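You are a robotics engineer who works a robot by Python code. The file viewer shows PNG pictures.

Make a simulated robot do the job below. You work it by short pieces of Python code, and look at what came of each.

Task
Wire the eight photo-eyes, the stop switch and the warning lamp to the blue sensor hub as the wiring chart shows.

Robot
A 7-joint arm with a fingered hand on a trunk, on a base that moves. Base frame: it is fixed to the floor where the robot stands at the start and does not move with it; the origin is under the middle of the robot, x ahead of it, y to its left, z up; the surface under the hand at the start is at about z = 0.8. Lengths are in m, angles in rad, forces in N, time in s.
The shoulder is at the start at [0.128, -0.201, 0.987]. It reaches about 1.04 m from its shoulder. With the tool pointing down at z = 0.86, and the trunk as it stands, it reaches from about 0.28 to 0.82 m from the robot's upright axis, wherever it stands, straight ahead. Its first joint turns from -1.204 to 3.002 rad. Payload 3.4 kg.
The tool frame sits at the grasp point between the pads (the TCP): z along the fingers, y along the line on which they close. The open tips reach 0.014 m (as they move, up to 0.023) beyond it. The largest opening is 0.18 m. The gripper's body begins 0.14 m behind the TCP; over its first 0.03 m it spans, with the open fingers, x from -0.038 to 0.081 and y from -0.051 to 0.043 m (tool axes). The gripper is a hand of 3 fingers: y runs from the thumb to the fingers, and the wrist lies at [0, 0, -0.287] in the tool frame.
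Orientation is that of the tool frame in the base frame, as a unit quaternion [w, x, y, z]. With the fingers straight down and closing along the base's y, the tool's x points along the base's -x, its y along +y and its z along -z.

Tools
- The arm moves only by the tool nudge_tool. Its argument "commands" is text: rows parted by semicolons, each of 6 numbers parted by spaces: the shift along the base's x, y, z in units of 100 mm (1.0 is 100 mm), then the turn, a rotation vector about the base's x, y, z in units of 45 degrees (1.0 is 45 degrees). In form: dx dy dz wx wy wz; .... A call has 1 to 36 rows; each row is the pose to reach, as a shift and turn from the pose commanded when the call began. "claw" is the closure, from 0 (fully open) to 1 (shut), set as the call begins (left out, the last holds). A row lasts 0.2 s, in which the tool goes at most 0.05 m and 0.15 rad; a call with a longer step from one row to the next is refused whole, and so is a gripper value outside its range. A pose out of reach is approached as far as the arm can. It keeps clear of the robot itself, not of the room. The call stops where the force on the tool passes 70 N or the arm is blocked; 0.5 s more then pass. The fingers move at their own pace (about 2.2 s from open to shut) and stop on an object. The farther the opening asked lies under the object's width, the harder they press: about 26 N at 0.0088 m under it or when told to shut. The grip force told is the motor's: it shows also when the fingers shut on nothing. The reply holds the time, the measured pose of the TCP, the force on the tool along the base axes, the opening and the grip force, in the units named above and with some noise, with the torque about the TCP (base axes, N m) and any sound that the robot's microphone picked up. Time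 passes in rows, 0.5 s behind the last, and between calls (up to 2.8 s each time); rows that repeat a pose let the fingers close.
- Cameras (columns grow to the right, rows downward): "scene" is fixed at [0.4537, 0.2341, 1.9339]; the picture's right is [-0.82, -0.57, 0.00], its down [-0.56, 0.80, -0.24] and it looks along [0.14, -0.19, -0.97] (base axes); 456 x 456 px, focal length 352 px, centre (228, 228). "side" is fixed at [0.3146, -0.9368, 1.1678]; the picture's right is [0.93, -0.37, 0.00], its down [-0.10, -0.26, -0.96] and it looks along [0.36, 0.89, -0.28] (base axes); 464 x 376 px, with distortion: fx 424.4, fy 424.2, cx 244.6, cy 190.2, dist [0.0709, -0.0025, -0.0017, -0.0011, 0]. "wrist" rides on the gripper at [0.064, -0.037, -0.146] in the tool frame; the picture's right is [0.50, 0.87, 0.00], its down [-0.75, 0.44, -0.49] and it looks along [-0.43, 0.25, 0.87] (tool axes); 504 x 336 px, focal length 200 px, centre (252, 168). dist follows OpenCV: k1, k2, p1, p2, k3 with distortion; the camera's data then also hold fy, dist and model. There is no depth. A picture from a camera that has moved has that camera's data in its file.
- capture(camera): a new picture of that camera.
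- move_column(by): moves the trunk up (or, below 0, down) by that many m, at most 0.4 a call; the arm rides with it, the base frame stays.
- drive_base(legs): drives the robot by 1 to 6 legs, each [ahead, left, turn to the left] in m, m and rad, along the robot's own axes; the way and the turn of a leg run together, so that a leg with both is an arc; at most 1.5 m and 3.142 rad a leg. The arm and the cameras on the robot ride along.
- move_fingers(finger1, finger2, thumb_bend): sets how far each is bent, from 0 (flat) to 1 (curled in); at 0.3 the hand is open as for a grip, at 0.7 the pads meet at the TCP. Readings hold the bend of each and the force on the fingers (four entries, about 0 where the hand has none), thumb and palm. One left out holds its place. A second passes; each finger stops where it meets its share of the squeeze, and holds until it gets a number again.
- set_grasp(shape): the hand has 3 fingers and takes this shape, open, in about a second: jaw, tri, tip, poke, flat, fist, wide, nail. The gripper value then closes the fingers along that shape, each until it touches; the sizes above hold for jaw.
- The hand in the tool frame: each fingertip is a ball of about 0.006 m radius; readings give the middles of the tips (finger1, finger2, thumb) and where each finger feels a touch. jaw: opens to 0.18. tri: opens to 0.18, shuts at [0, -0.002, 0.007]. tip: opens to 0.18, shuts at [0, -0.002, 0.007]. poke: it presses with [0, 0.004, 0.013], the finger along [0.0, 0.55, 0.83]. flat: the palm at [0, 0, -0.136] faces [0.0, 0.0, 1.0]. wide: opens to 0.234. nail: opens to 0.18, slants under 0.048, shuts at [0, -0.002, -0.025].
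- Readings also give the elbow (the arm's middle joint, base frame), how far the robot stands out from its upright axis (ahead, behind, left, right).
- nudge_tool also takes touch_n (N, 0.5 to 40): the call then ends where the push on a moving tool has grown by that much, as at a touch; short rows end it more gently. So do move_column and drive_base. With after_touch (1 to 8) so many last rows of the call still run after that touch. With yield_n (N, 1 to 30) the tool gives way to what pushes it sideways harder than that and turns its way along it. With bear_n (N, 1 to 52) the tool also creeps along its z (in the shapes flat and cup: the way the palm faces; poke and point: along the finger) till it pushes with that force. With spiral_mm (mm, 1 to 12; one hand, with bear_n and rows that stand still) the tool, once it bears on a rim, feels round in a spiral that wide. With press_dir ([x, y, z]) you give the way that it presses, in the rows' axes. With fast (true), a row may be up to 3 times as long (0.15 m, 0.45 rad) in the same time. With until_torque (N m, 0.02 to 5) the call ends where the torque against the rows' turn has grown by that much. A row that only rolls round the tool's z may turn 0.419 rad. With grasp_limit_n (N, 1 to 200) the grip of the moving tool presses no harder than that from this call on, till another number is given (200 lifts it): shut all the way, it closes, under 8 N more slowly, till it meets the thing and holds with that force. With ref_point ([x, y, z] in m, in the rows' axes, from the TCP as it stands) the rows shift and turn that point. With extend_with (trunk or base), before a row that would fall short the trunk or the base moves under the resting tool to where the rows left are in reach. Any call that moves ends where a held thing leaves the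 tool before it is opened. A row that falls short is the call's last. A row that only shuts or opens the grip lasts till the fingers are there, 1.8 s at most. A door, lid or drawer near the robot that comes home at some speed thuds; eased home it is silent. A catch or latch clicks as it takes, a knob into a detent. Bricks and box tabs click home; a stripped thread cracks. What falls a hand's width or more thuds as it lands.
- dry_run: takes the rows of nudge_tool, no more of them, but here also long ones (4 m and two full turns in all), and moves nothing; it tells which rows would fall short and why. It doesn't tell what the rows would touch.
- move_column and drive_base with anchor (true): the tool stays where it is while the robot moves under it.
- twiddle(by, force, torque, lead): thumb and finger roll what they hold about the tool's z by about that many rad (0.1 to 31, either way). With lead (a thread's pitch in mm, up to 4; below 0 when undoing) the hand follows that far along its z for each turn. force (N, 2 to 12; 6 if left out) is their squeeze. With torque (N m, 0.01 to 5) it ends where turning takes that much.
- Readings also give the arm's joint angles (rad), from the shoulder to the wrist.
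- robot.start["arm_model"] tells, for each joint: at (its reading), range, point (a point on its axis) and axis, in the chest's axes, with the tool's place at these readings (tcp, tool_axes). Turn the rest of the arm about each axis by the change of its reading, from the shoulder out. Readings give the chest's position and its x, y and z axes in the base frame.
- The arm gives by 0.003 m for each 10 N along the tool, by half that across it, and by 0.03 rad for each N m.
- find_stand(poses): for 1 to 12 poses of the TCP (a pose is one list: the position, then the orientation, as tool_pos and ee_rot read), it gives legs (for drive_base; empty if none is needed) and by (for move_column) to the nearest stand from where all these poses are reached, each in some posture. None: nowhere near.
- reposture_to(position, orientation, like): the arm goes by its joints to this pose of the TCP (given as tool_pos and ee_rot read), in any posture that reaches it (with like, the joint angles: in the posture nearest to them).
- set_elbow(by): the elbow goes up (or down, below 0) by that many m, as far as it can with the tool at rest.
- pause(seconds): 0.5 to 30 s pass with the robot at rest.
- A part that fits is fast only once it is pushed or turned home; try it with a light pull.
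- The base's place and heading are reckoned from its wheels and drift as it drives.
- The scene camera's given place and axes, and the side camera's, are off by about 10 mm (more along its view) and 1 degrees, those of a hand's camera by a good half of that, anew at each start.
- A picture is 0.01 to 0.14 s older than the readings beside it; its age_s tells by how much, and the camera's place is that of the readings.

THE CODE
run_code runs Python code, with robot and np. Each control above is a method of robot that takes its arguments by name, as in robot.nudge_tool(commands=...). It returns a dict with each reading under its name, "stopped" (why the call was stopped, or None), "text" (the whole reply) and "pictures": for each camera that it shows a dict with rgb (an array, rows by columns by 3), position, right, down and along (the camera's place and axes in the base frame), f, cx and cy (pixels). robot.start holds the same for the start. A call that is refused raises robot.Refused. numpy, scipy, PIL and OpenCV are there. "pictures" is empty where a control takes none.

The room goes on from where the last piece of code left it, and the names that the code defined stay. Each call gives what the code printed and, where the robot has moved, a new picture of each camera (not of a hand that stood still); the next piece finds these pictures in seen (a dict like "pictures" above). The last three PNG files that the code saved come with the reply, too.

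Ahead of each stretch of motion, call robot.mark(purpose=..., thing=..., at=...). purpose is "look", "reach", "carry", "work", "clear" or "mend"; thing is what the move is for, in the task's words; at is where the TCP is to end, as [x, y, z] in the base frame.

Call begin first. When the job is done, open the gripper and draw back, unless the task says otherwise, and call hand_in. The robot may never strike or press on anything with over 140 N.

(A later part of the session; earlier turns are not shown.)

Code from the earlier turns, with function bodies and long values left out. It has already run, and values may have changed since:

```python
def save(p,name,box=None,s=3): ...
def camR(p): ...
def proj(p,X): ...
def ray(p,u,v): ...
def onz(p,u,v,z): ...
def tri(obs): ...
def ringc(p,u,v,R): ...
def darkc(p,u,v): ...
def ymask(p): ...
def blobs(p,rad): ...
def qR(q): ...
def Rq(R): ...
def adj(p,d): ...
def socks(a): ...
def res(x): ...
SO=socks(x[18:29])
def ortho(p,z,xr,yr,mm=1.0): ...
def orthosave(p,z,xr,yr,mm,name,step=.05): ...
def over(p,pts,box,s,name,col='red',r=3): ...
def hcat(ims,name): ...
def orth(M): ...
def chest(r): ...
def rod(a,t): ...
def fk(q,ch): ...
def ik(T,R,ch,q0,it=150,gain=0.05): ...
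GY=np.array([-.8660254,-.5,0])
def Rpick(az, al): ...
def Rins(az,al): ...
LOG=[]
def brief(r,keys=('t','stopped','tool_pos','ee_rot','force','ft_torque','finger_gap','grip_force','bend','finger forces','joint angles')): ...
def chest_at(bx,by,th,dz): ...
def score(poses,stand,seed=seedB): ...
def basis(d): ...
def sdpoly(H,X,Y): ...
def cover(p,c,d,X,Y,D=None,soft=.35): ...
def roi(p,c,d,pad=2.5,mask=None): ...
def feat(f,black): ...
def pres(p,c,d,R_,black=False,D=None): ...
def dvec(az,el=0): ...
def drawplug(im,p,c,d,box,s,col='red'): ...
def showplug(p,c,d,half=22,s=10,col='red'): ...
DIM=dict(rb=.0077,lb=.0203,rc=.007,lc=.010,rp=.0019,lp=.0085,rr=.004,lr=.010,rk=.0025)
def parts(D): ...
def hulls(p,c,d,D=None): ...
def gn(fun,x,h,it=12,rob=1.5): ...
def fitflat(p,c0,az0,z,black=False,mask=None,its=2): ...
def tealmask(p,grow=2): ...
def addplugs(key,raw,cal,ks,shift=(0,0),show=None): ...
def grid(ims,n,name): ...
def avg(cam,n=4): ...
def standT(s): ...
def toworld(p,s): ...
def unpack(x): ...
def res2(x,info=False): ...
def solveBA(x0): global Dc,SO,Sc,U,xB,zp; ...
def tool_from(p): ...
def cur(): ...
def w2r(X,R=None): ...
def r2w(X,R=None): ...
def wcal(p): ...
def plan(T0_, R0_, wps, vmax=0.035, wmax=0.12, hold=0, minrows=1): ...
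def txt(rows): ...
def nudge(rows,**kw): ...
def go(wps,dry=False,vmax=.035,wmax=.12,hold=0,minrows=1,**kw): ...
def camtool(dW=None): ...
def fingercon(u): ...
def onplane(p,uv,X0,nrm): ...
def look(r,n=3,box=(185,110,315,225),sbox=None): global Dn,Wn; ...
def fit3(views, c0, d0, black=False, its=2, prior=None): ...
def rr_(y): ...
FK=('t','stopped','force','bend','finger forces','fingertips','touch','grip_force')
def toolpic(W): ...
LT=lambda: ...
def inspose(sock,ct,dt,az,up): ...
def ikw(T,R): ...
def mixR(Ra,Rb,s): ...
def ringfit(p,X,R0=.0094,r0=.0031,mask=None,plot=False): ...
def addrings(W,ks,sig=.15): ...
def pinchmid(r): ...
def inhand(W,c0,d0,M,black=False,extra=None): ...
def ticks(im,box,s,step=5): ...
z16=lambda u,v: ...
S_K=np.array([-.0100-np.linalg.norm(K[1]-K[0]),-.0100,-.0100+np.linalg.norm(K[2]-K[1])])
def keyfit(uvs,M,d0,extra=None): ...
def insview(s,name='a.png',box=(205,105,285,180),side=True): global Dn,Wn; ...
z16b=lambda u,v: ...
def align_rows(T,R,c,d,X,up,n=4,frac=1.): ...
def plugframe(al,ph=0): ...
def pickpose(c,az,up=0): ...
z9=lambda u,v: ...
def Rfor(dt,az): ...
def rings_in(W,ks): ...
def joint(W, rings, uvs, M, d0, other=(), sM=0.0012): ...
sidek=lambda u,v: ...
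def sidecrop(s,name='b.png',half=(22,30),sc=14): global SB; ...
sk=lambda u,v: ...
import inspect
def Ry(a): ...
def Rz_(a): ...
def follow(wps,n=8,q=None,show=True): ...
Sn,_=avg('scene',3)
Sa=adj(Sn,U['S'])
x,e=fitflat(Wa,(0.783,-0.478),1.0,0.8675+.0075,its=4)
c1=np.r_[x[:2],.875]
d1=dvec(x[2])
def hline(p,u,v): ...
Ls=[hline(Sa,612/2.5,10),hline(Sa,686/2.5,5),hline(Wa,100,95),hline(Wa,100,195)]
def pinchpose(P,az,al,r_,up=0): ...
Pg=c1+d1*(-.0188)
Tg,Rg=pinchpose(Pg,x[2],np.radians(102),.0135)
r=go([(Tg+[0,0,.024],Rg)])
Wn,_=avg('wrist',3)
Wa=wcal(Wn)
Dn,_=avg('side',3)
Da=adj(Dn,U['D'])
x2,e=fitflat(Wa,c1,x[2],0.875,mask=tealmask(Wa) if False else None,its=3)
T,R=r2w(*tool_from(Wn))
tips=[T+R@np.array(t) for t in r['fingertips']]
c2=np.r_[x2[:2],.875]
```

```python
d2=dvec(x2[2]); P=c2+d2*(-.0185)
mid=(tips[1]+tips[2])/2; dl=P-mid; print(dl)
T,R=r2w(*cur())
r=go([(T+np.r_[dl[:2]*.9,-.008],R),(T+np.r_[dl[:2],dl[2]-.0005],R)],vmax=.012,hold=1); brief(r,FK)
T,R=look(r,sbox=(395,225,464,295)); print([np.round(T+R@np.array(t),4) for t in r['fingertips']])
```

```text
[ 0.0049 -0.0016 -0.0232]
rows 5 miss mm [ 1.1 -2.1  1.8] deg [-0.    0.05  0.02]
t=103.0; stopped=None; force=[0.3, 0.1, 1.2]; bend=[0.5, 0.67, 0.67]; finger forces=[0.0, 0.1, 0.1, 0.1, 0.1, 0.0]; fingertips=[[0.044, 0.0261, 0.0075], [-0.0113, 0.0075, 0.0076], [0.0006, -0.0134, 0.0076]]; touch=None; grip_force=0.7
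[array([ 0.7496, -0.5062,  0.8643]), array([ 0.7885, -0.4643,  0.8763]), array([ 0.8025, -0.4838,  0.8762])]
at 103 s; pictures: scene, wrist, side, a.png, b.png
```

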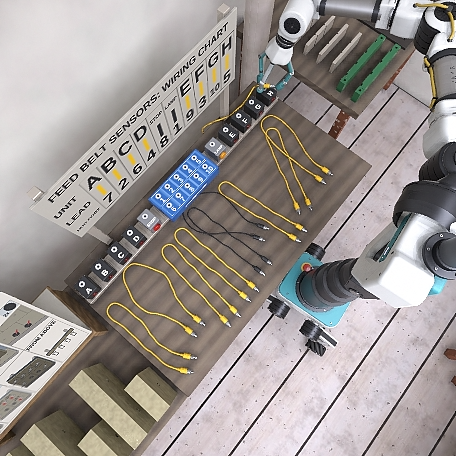

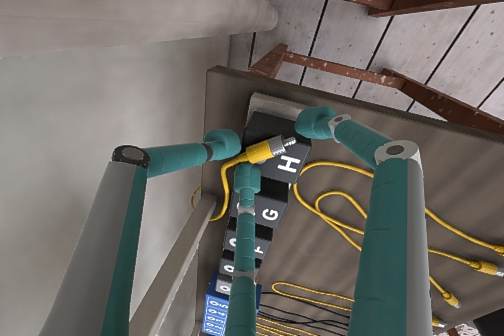

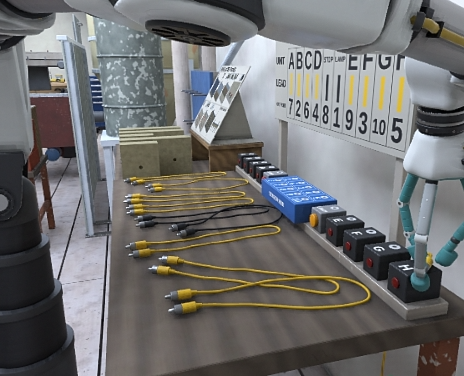

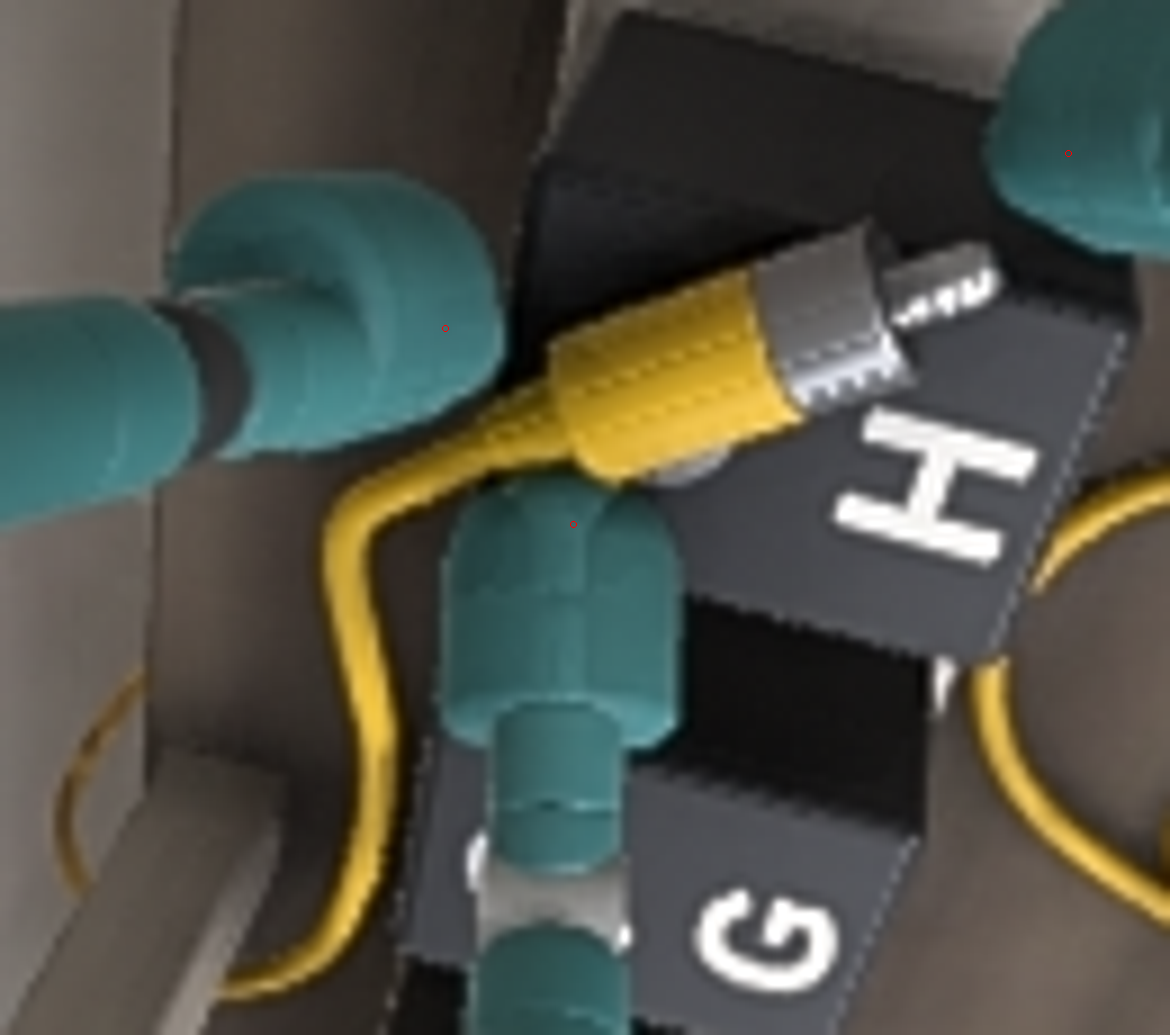

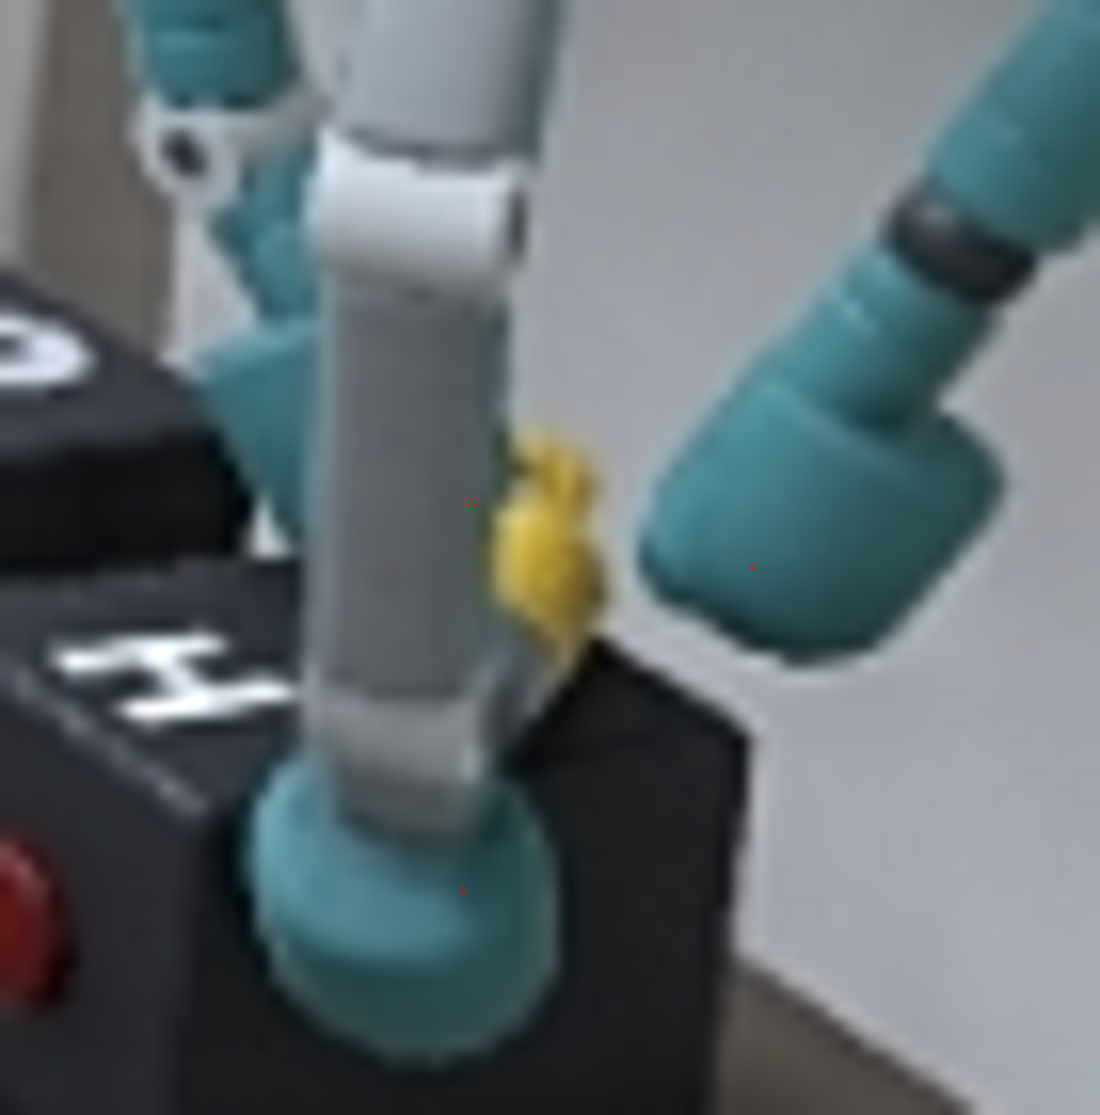

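```python
r=nudge([[0,0,-.0015,0,0,0],[0,0,-.003,0,0,0]],touch_n=1.5); brief(r,FK); print(r['tool_pos'])
T,R=r2w(*cur()); print([np.round(T+R@np.array(t),4) for t in r['fingertips']])
```

```text
t=104.3; stopped=stopped in row 2: the force on the tool changed by as much as was asked; the commanded pose now lies on the row's line, as far along as the tool got; force=[-0.2, -0.1, 0.4]; bend=[0.5, 0.67, 0.67]; finger forces=[0.0, 0.8, 0.0, 0.0, 0.1, 0.0]; fingertips=[[0.044, 0.0261, 0.0075], [-0.0106, 0.006, 0.008], [0.0006, -0.0134, 0.0076]]; touch=[None, [-0.0088, 0.0093, 0.015], None]; grip_force=0.5
[0.7873, -0.4803, 0.8806]
[array([ 0.7501, -0.5048,  0.861 ]), array([ 0.79  , -0.4642,  0.8726]), array([ 0.803 , -0.4824,  0.8729])]
at 104 s; pictures: scene, wrist, side
```

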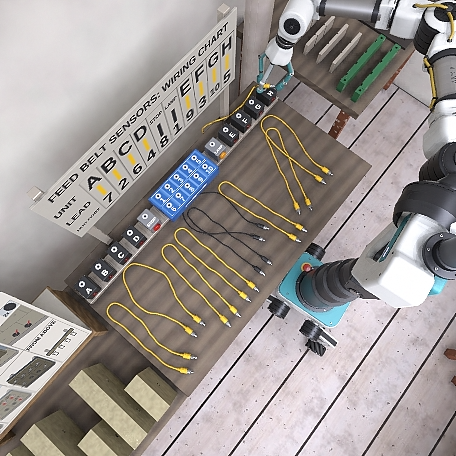

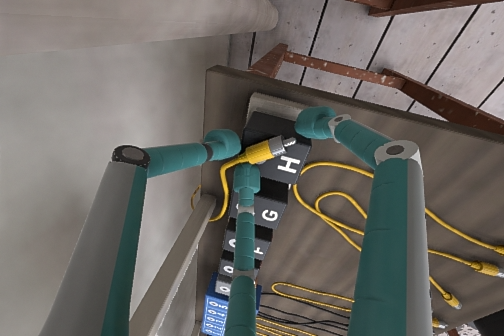

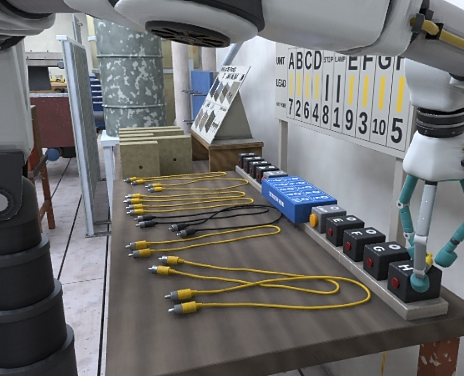

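```python
r=robot.move_fingers(finger2=.77,thumb_bend=.77); LOG.append(r); brief(r,FK); print(r['finger_gap'])
T,R=look(r,box=(205,120,305,200),sbox=(395,225,464,295))
```

```text
t=105.3; stopped=None; force=[0.6, -0.5, 1.0]; bend=[0.5, 0.68, 0.69]; finger forces=[0.0, 5.8, 0.0, 0.0, 4.1, 0.0]; fingertips=[[0.044, 0.0261, 0.0075], [-0.009, 0.0083, 0.0068], [-0.0001, -0.0041, 0.0052]]; touch=[None, [-0.0057, 0.0062, 0.0091], [-0.0021, -0.0012, 0.0062]]; grip_force=5.2
0.0385
at 105 s; pictures: scene, wrist, side, a.png, b.png
```

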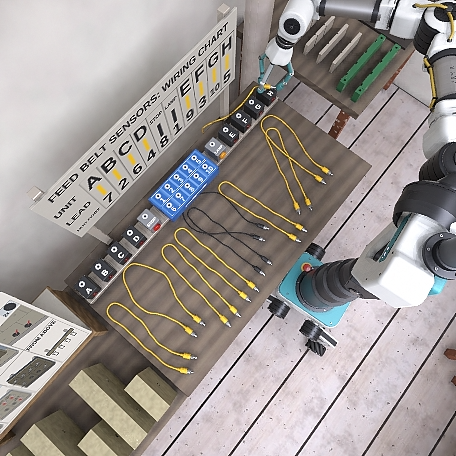

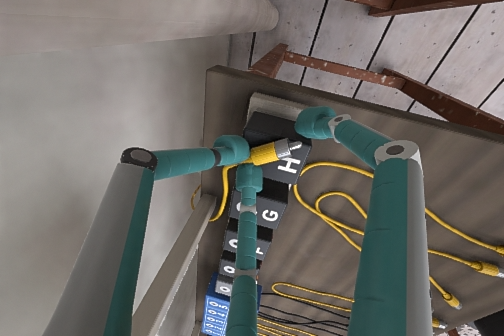

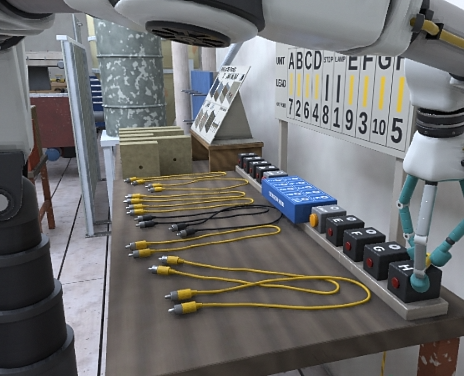

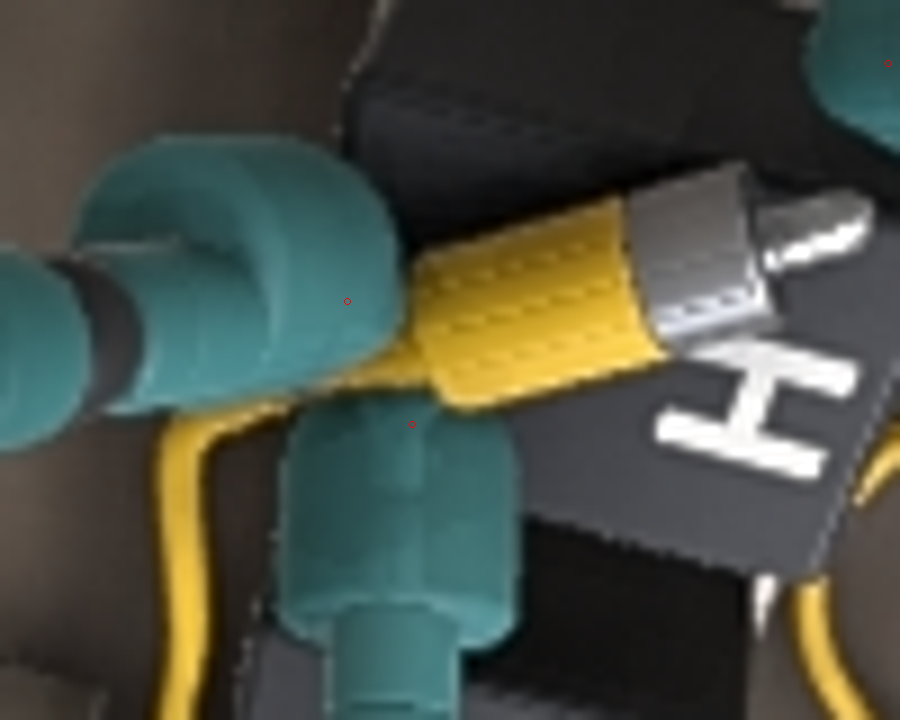

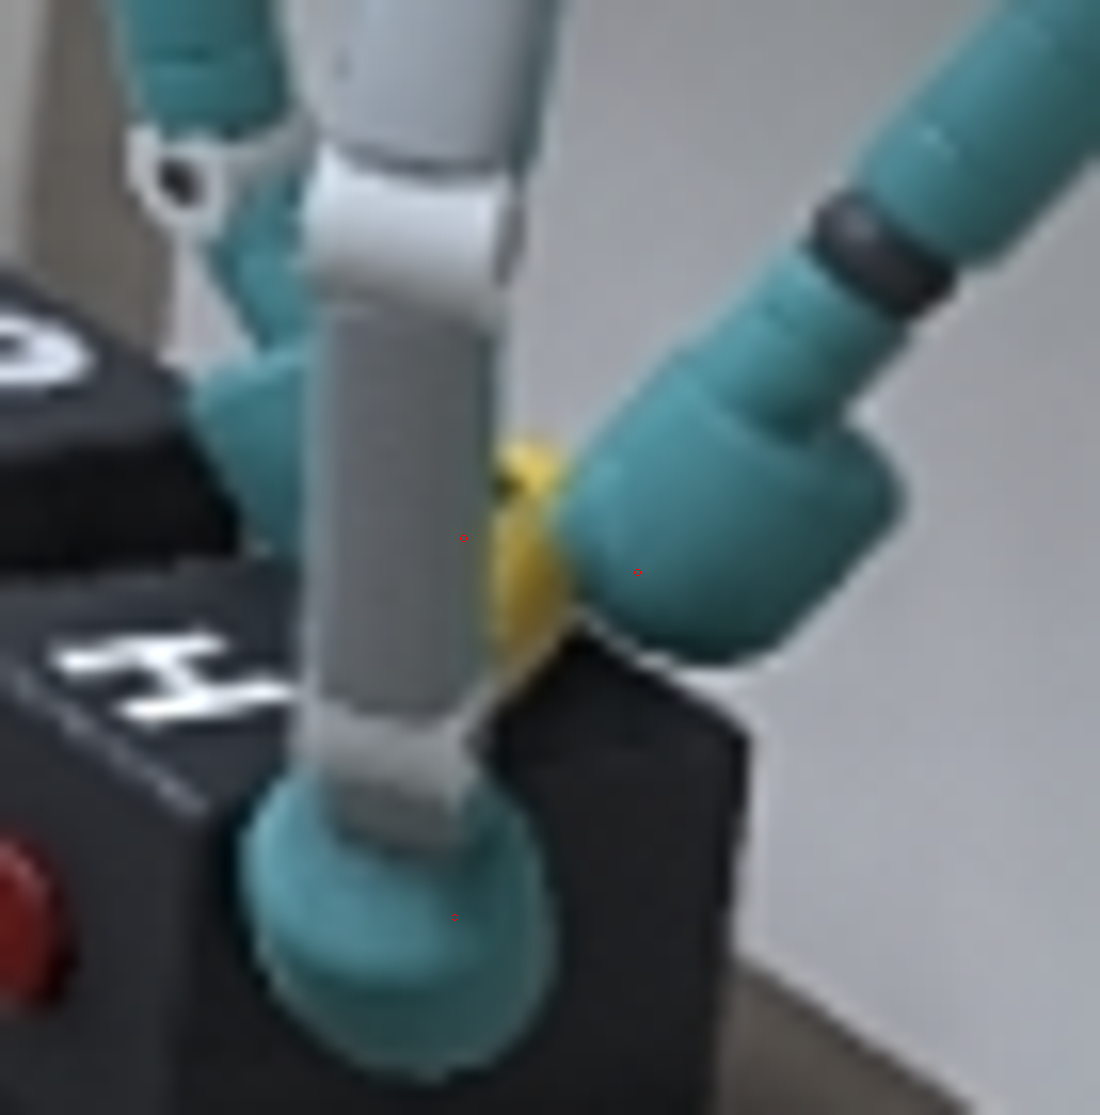

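```python
T,R=r2w(*cur()); RG0=R.copy()
R3=Rz_(-10)@Ry(-45)@R
wps=[(T+[0,0,.012],R),(T+[-.008,.003,.05],R),(np.array([.745,-.44,1.02]),mixR(R,R3,.2)),(np.array([.72,-.36,1.16]),mixR(R,R3,.55)),(np.array([.71,-.26,1.38]),R3)]
follow(wps+[(np.array([.70,-.26,1.58]),R3),(np.array([.50,-.40,1.56]),R3)])
d=go(wps,dry=True,vmax=.032)
if 'every row' in d['text']:
    robot.mark(purpose='mend',thing='yellow lead whose far end hangs behind the bench',at=[.71,-.26,1.38])
    r=go(wps,vmax=.032); brief(r,FK)
```

```text
[ 0.79  -0.477  0.891] [ 1.46  1.14 -1.57  1.34 -1.51  1.24  0.62] e 0.000 worst 0.77 elbow [ 0.4  -0.62  1.22]
[ 0.782 -0.474  0.929] [ 1.51  1.16 -1.54  1.39 -1.51  1.31  0.64] e 0.000 worst 0.69 elbow [ 0.39 -0.63  1.23]
[ 0.745 -0.44   1.02 ] [ 1.64  1.31 -1.48  1.73 -1.59  1.34  0.88] e 0.000 worst 0.66 elbow [ 0.34 -0.65  1.25]
[ 0.72 -0.36  1.16] [ 1.89  1.28 -1.4   2.04 -1.68  1.45  1.26] e 0.000 worst 0.47 elbow [ 0.34 -0.64  1.29]
[ 0.71 -0.26  1.38] [ 2.39  0.95 -1.46  2.   -1.69  1.6   1.58] e 0.000 worst 0.41 elbow [ 0.39 -0.58  1.42]
[ 0.7  -0.26  1.58] [ 2.64  0.71 -1.46  1.42 -1.56  1.74  1.25] e 0.000 worst 0.27 elbow [ 0.37 -0.51  1.51]
[ 0.5  -0.4   1.56] [ 2.91  1.1  -1.4   1.67 -1.37  2.01  1.17] e 0.011 worst -0.01 elbow [ 0.26 -0.61  1.44]
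20 every row is in reach
fingertips at the last pose, as now bent (base frame): [[0.689, -0.287, 1.339], [0.713, -0.251, 1.374], [0.714, -0.265, 1.38]]
rows 20 miss mm [  0.3  -8.6 -18.7] deg [-0.15  1.59  0.34]
t=109.8; stopped=stopped in row 20: the held thing left the tool; the commanded pose is now the measured one; force=[-0.2, 0.6, 0.9]; bend=[0.5, 0.69, 0.75]; finger forces=[0.0, 0.0, 0.0, 0.1, 0.0, 0.0]; fingertips=[[0.044, 0.0261, 0.0075], [-0.007, 0.0047, 0.0068], [0.0005, -0.0016, 0.0044]]; touch=None; grip_force=0.1
at 110 s; pictures: scene, wrist, side
```

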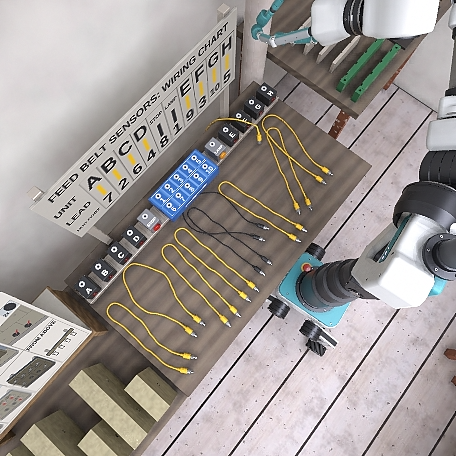

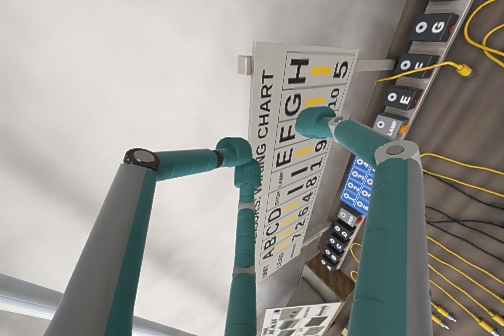

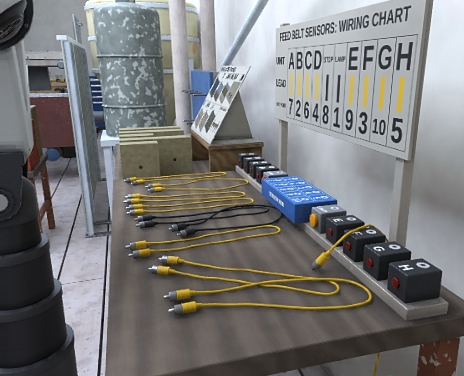

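```python
old=dict(seen)
Dn,_=avg('side',1); Wn,_=avg('wrist',1); Sn,_=avg('scene',1)
hcat([over(old['side'],[],(280,190,464,376),4,None),over(Dn,[],(280,190,464,376),4,None)],'a.png')
hcat([over(old['wrist'],[],(354,0,504,150),5,None),over(Wn,[],(354,0,504,150),5,None)],'b.png')
save(Sn,'c.png',(180,70,330,220),7)
```

```text
at 113 s; pictures: a.png, b.png, c.png
```

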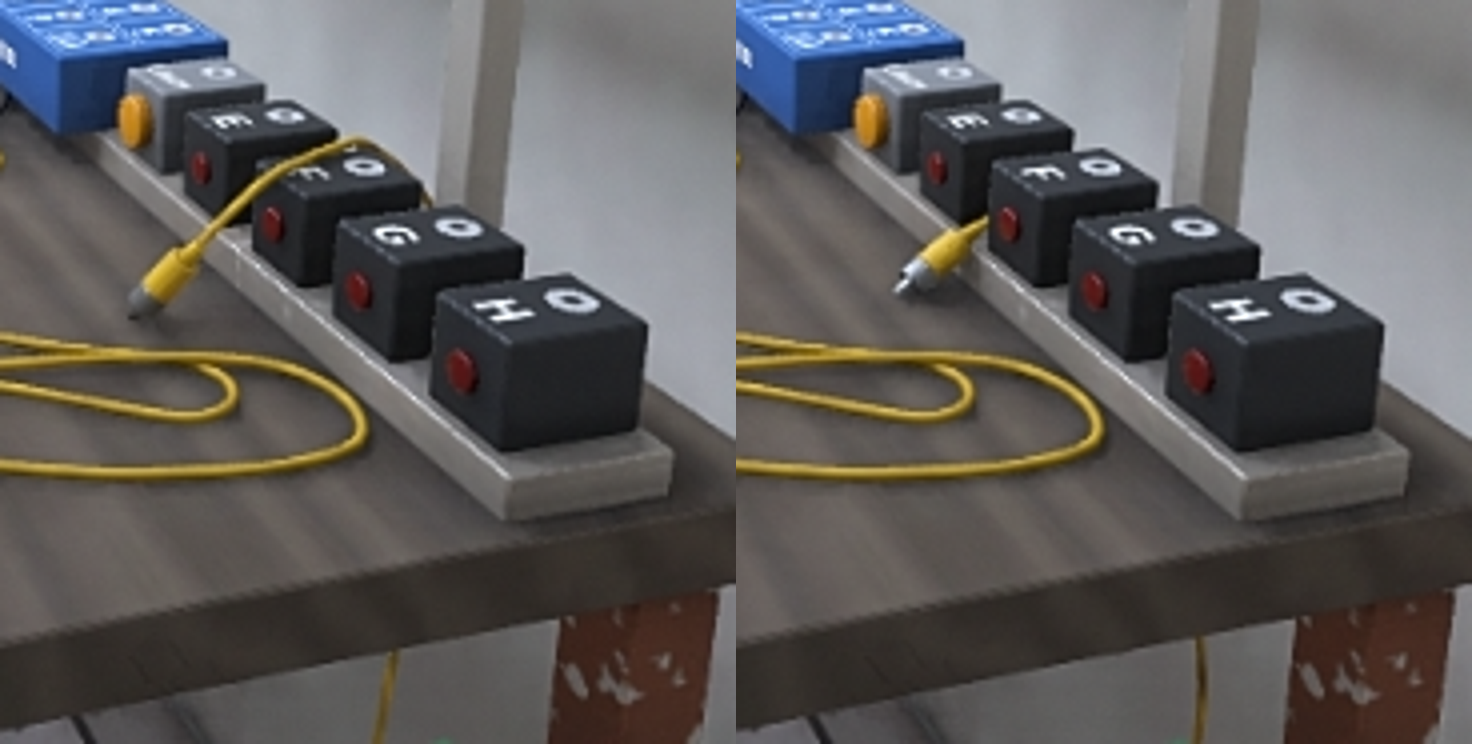

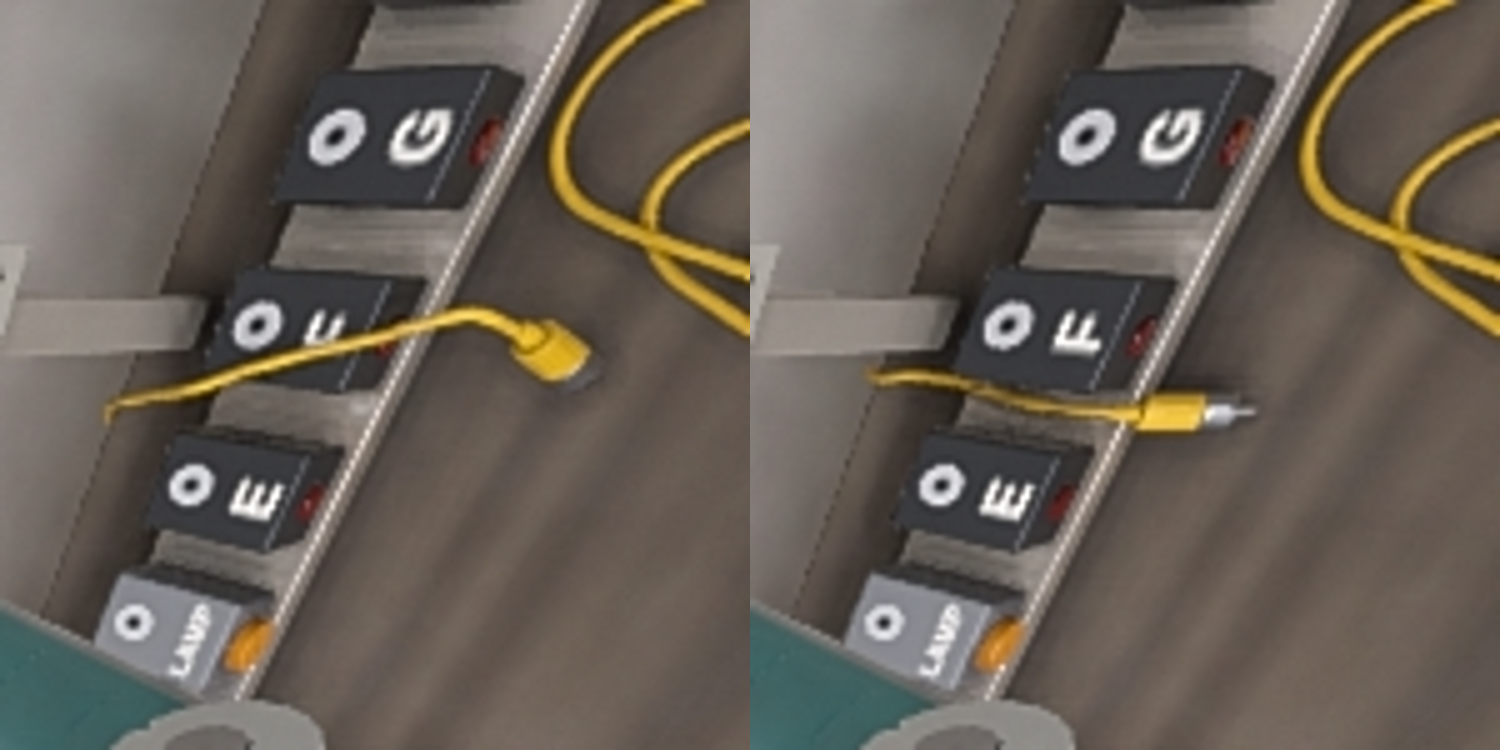

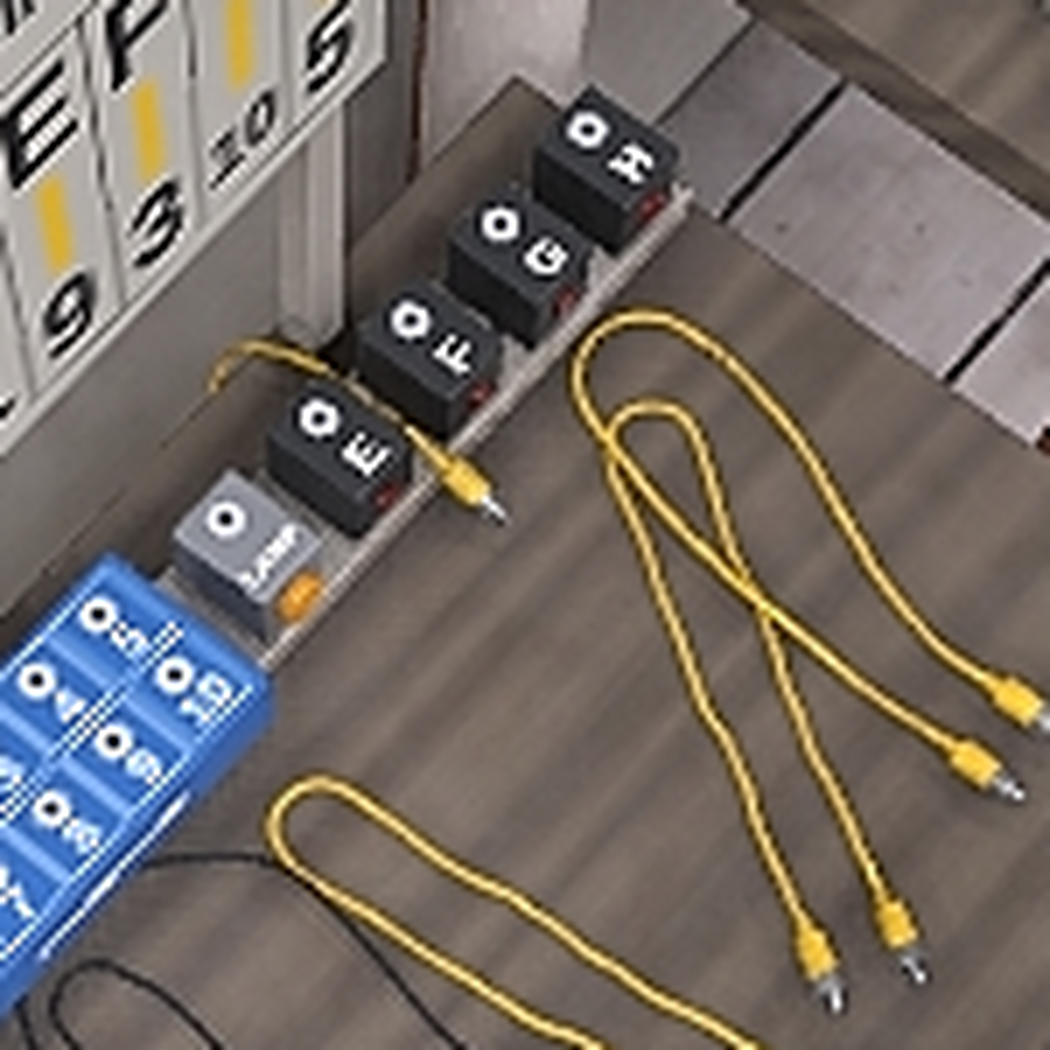

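```python
Dn,_=avg('side',3); Wn,_=avg('wrist',3); Sn,_=avg('scene',3)
Da=adj(Dn,U['D']); Wa=wcal(Wn); Sa=adj(Sn,U['S'])
over(Da,[],(305,215,385,280),14,'a.png'); over(Wa,[],(370,55,470,110),12,'b.png'); over(Sa,[],(205,110,265,155),18,'c.png')
```

```text
at 116 s; pictures: a.png, b.png, c.png
```

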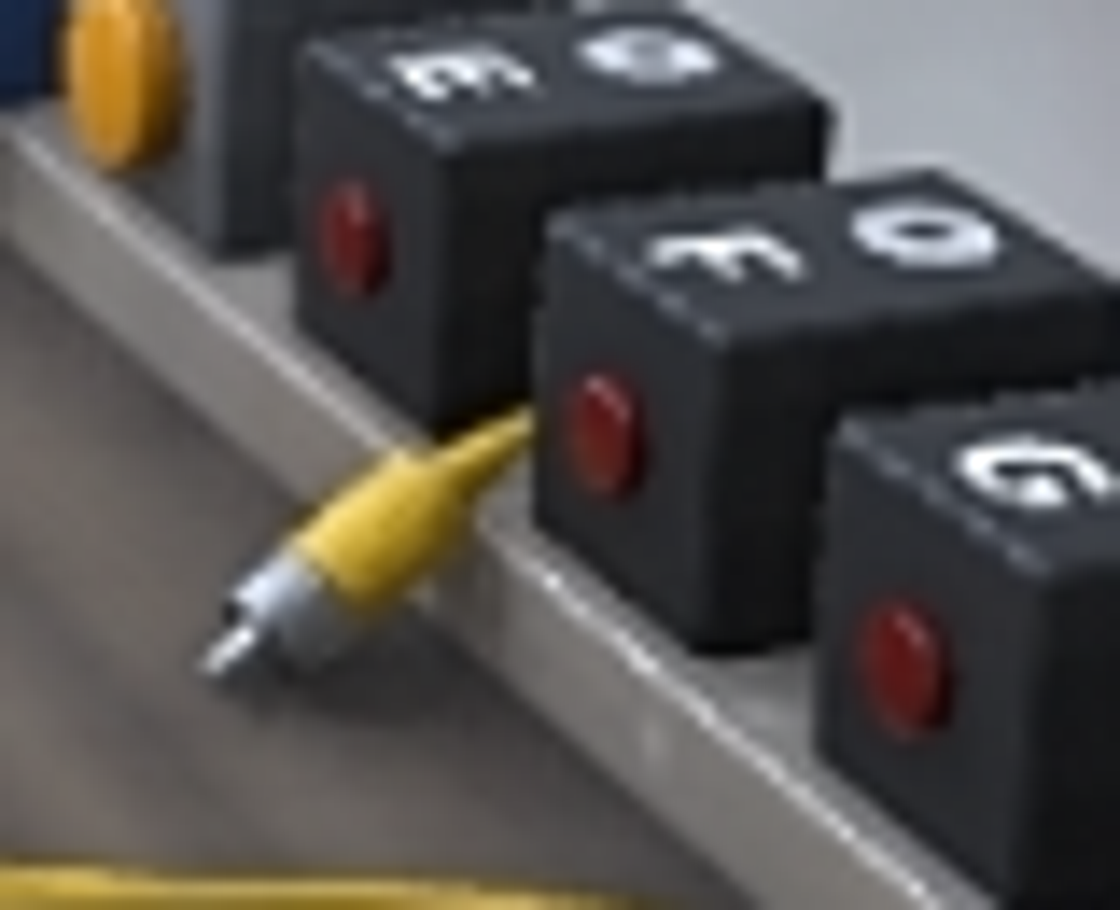

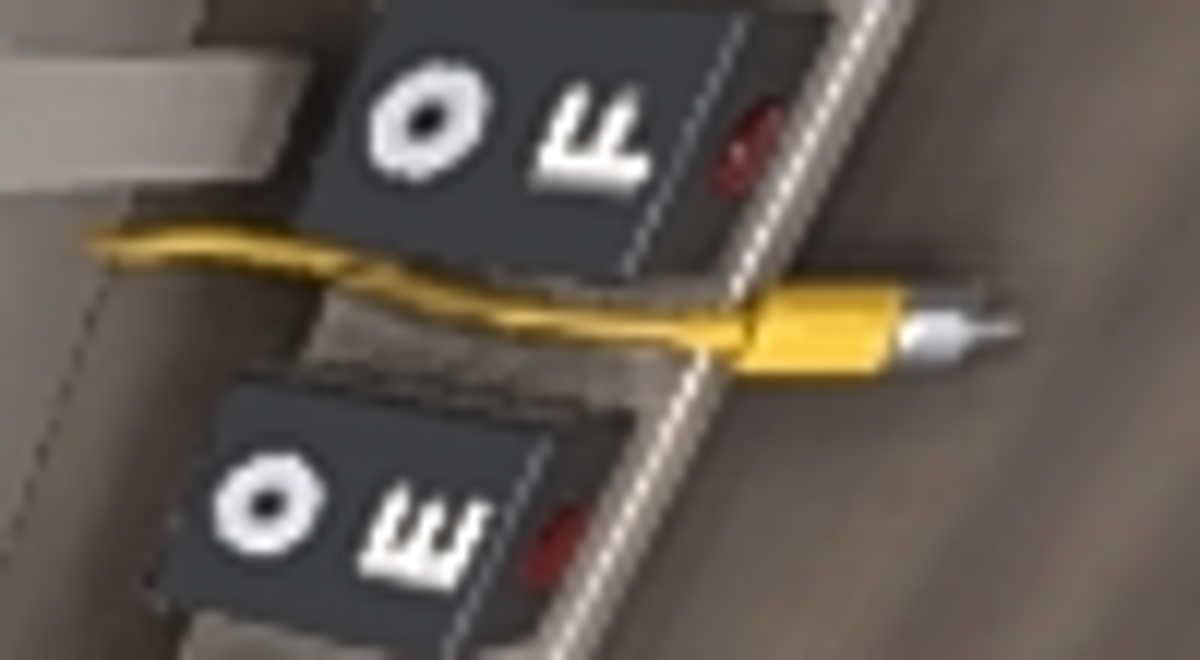

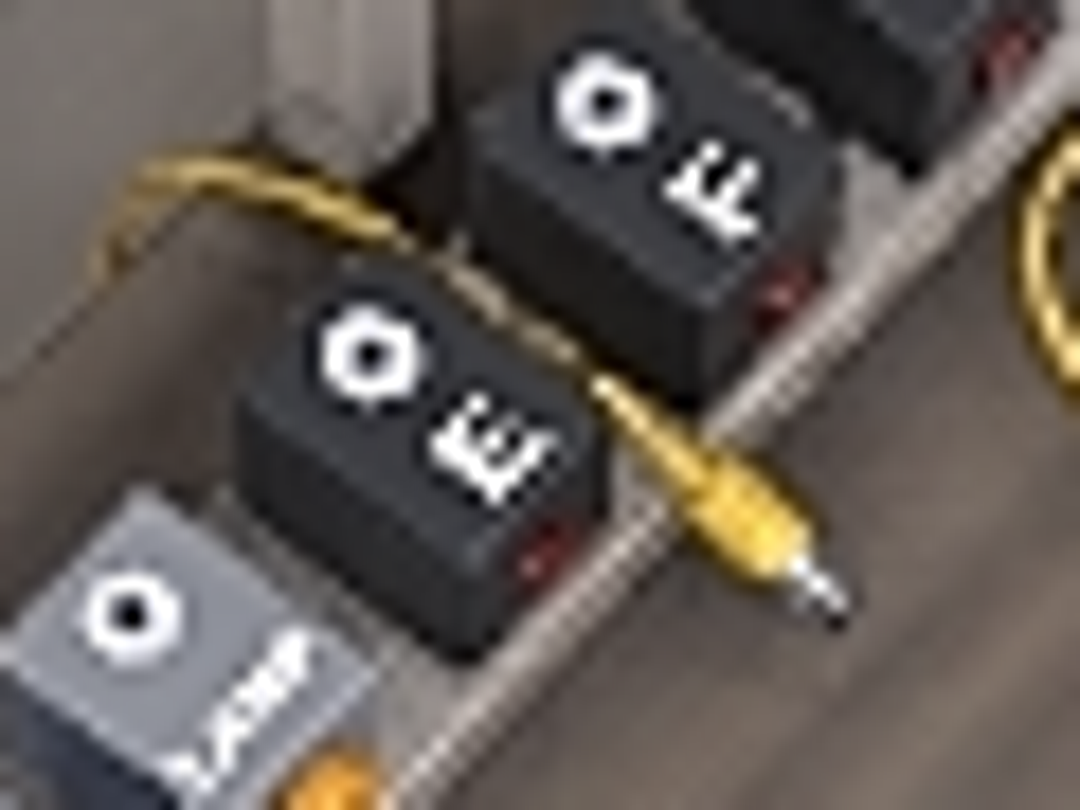

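```python
sd=lambda u,v:(305+u/14,215+v/14); wr=lambda u,v:(370+u/12,55+v/12); sc=lambda u,v:(205+u/18,110+v/18)
def tri3(a,b,c=None):
    o=[(Da,sd(*a)),(Wa,wr(*b))]+([(Sa,sc(*c))] if c else []); X=tri(o)
    print(X.round(4),[np.round(proj(p,X)[0]-uv,1) for p,uv in o]); return X
Kt=tri3((205,672),(1020,327),(848,618)); Kr=tri3((440,492),(755,331),(712,483)); Ke=tri3((510,430),(672,330),(640,420))
print(np.linalg.norm(Kt-Kr)); d1=(Kt-Ke)/np.linalg.norm(Kt-Ke); print(d1,np.degrees(np.arcsin(-d1[2])),np.arctan2(-d1[1],-d1[0]))
tri3((445,152),(548,435),(478,560)); tri3((552,222),(627,277),(705,303)); tri3((925,232),(428,120),(605,100)); print(SO['F'],SO['E'])
tri3((540,535),(735,285),(705,410))
c1=Kr+d1*.01
hcat([showplug(Wa,c1,d1,25,12),showplug(Da,c1,d1,25,12),showplug(Sa,c1,d1,20,14)],'a.png')
```

```text
[ 0.7086 -0.301   0.805 ] [array([0.3, 0.3]), array([-0.2,  0.6]), array([ 0.2, -0.2])]
[ 0.7425 -0.2999  0.8249] [array([-0.5,  0.2]), array([-0.3,  0. ]), array([-0. , -0.2])]
[ 0.7557 -0.299   0.8317] [array([ 0.5, -0. ]), array([-1.6,  0.2]), array([0.8, 0.6])]
0.039297136777493843
[-0.8688 -0.0357 -0.4938] 29.59037871619791 0.04106395012529813
[ 0.7645 -0.2651  0.8489] [array([-0.4,  4.4]), array([-4.2,  7. ]), array([ 2.4, -3.7])]
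[ 0.7529 -0.3097  0.8662] [array([ 0.5, -0.1]), array([0.1, 0.2]), array([0.1, 0.1])]
[ 0.7923 -0.3341  0.8677] [array([0.4, 0. ]), array([-0. ,  0.4]), array([ 0.1, -0. ])]
[ 0.7921 -0.3334  0.8675] [ 0.7984 -0.264   0.8675]
[ 0.7507 -0.3103  0.8231] [array([-0.7, -0.5]), array([-0.8, -1.4]), array([0.1, 0.7])]
at 116 s; pictures: a.png
```

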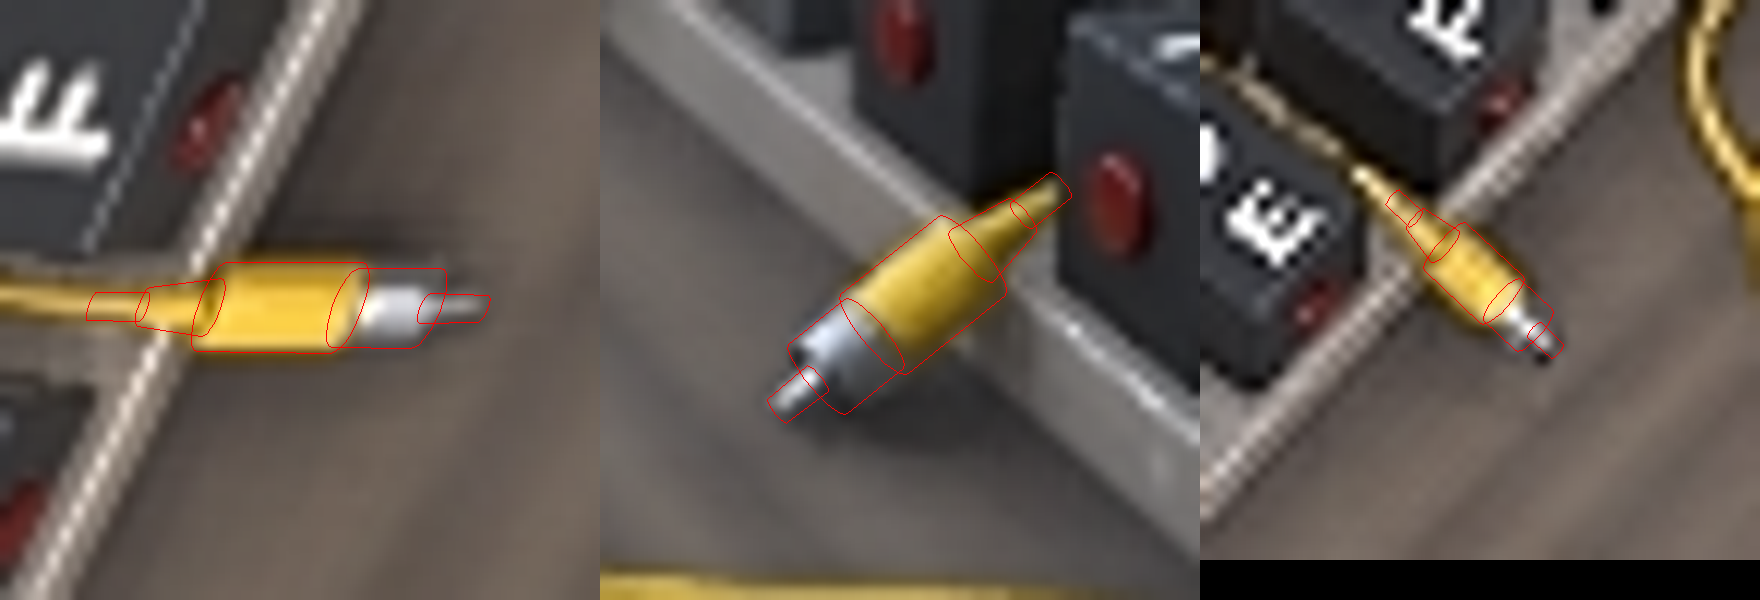

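```python
Pg=c1+d1*.007
Tg,Rg=pinchpose(Pg,-.03,np.radians(102),.0135); print(Pg,Tg)
T,R=r2w(*cur())
wps=[(np.array([.70,-.29,1.08]),mixR(R,Rg,.7)),(Tg+[-.012,0,.08],Rg),(Tg+[-.006,0,.026],Rg)]
follow(wps)
d=go(wps,dry=True,vmax=.042)
if 'every row' in d['text']:
    robot.mark(purpose='mend',thing='yellow lead hooked on the rail',at=Tg.tolist())
    r=go(wps,vmax=.042,claw=.86); brief(r,FK)
    Wn,_=avg('wrist',2); Dn,_=avg('side',2); Wa=wcal(Wn); Da=adj(Dn,U['D'])
    T,R=r2w(*tool_from(Wn)); tips=[T+R@np.array(t) for t in r['fingertips']]; print(np.round(tips,4))
    hcat([showplug(Wa,c1,d1,40,10),over(Da,tips,(300,195,390,280),9,None)],'a.png')
    print(proj(Wa,c1+d1*.004))
```

```text
[ 0.7277 -0.3005  0.8165] [ 0.7197 -0.3003  0.8219]
[ 0.7  -0.29  1.08] [ 2.04  1.02 -1.75  2.06 -1.67  1.46  1.96] e 0.000 worst 0.39 elbow [ 0.42 -0.6   1.33]
[ 0.708 -0.3    0.902] [ 1.63  1.   -1.74  1.87 -1.77  1.3   1.99] e 0.000 worst 0.47 elbow [ 0.45 -0.59  1.25]
[ 0.714 -0.3    0.848] [ 1.48  0.98 -1.68  1.82 -1.87  1.26  1.98] e 0.000 worst 0.65 elbow [ 0.45 -0.58  1.21]
14 every row is in reach
fingertips at the last pose, as now bent (base frame): [[0.663, -0.3, 0.83], [0.716, -0.295, 0.842], [0.713, -0.304, 0.845]]
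rows 14 miss mm [-0.8  1.7  0.5] deg [ 0.28 -0.07 -0.13]
t=119.3; stopped=None; force=[0.7, -0.2, 0.6]; bend=[0.64, 0.65, 0.64]; finger forces=[0.0, 0.1, 0.0, 0.0, 0.0, 0.0]; fingertips=[[0.0169, 0.0106, 0.0067], [-0.0157, 0.0097, 0.0068], [0.0003, -0.0193, 0.0067]]; touch=None; grip_force=0.0
[[ 0.6948 -0.2973  0.8377]
 [ 0.7234 -0.2827  0.8437]
 [ 0.7229 -0.3158  0.8437]]
[[238.2315 147.0102]]
at 119 s; pictures: scene, wrist, side, a.png
```

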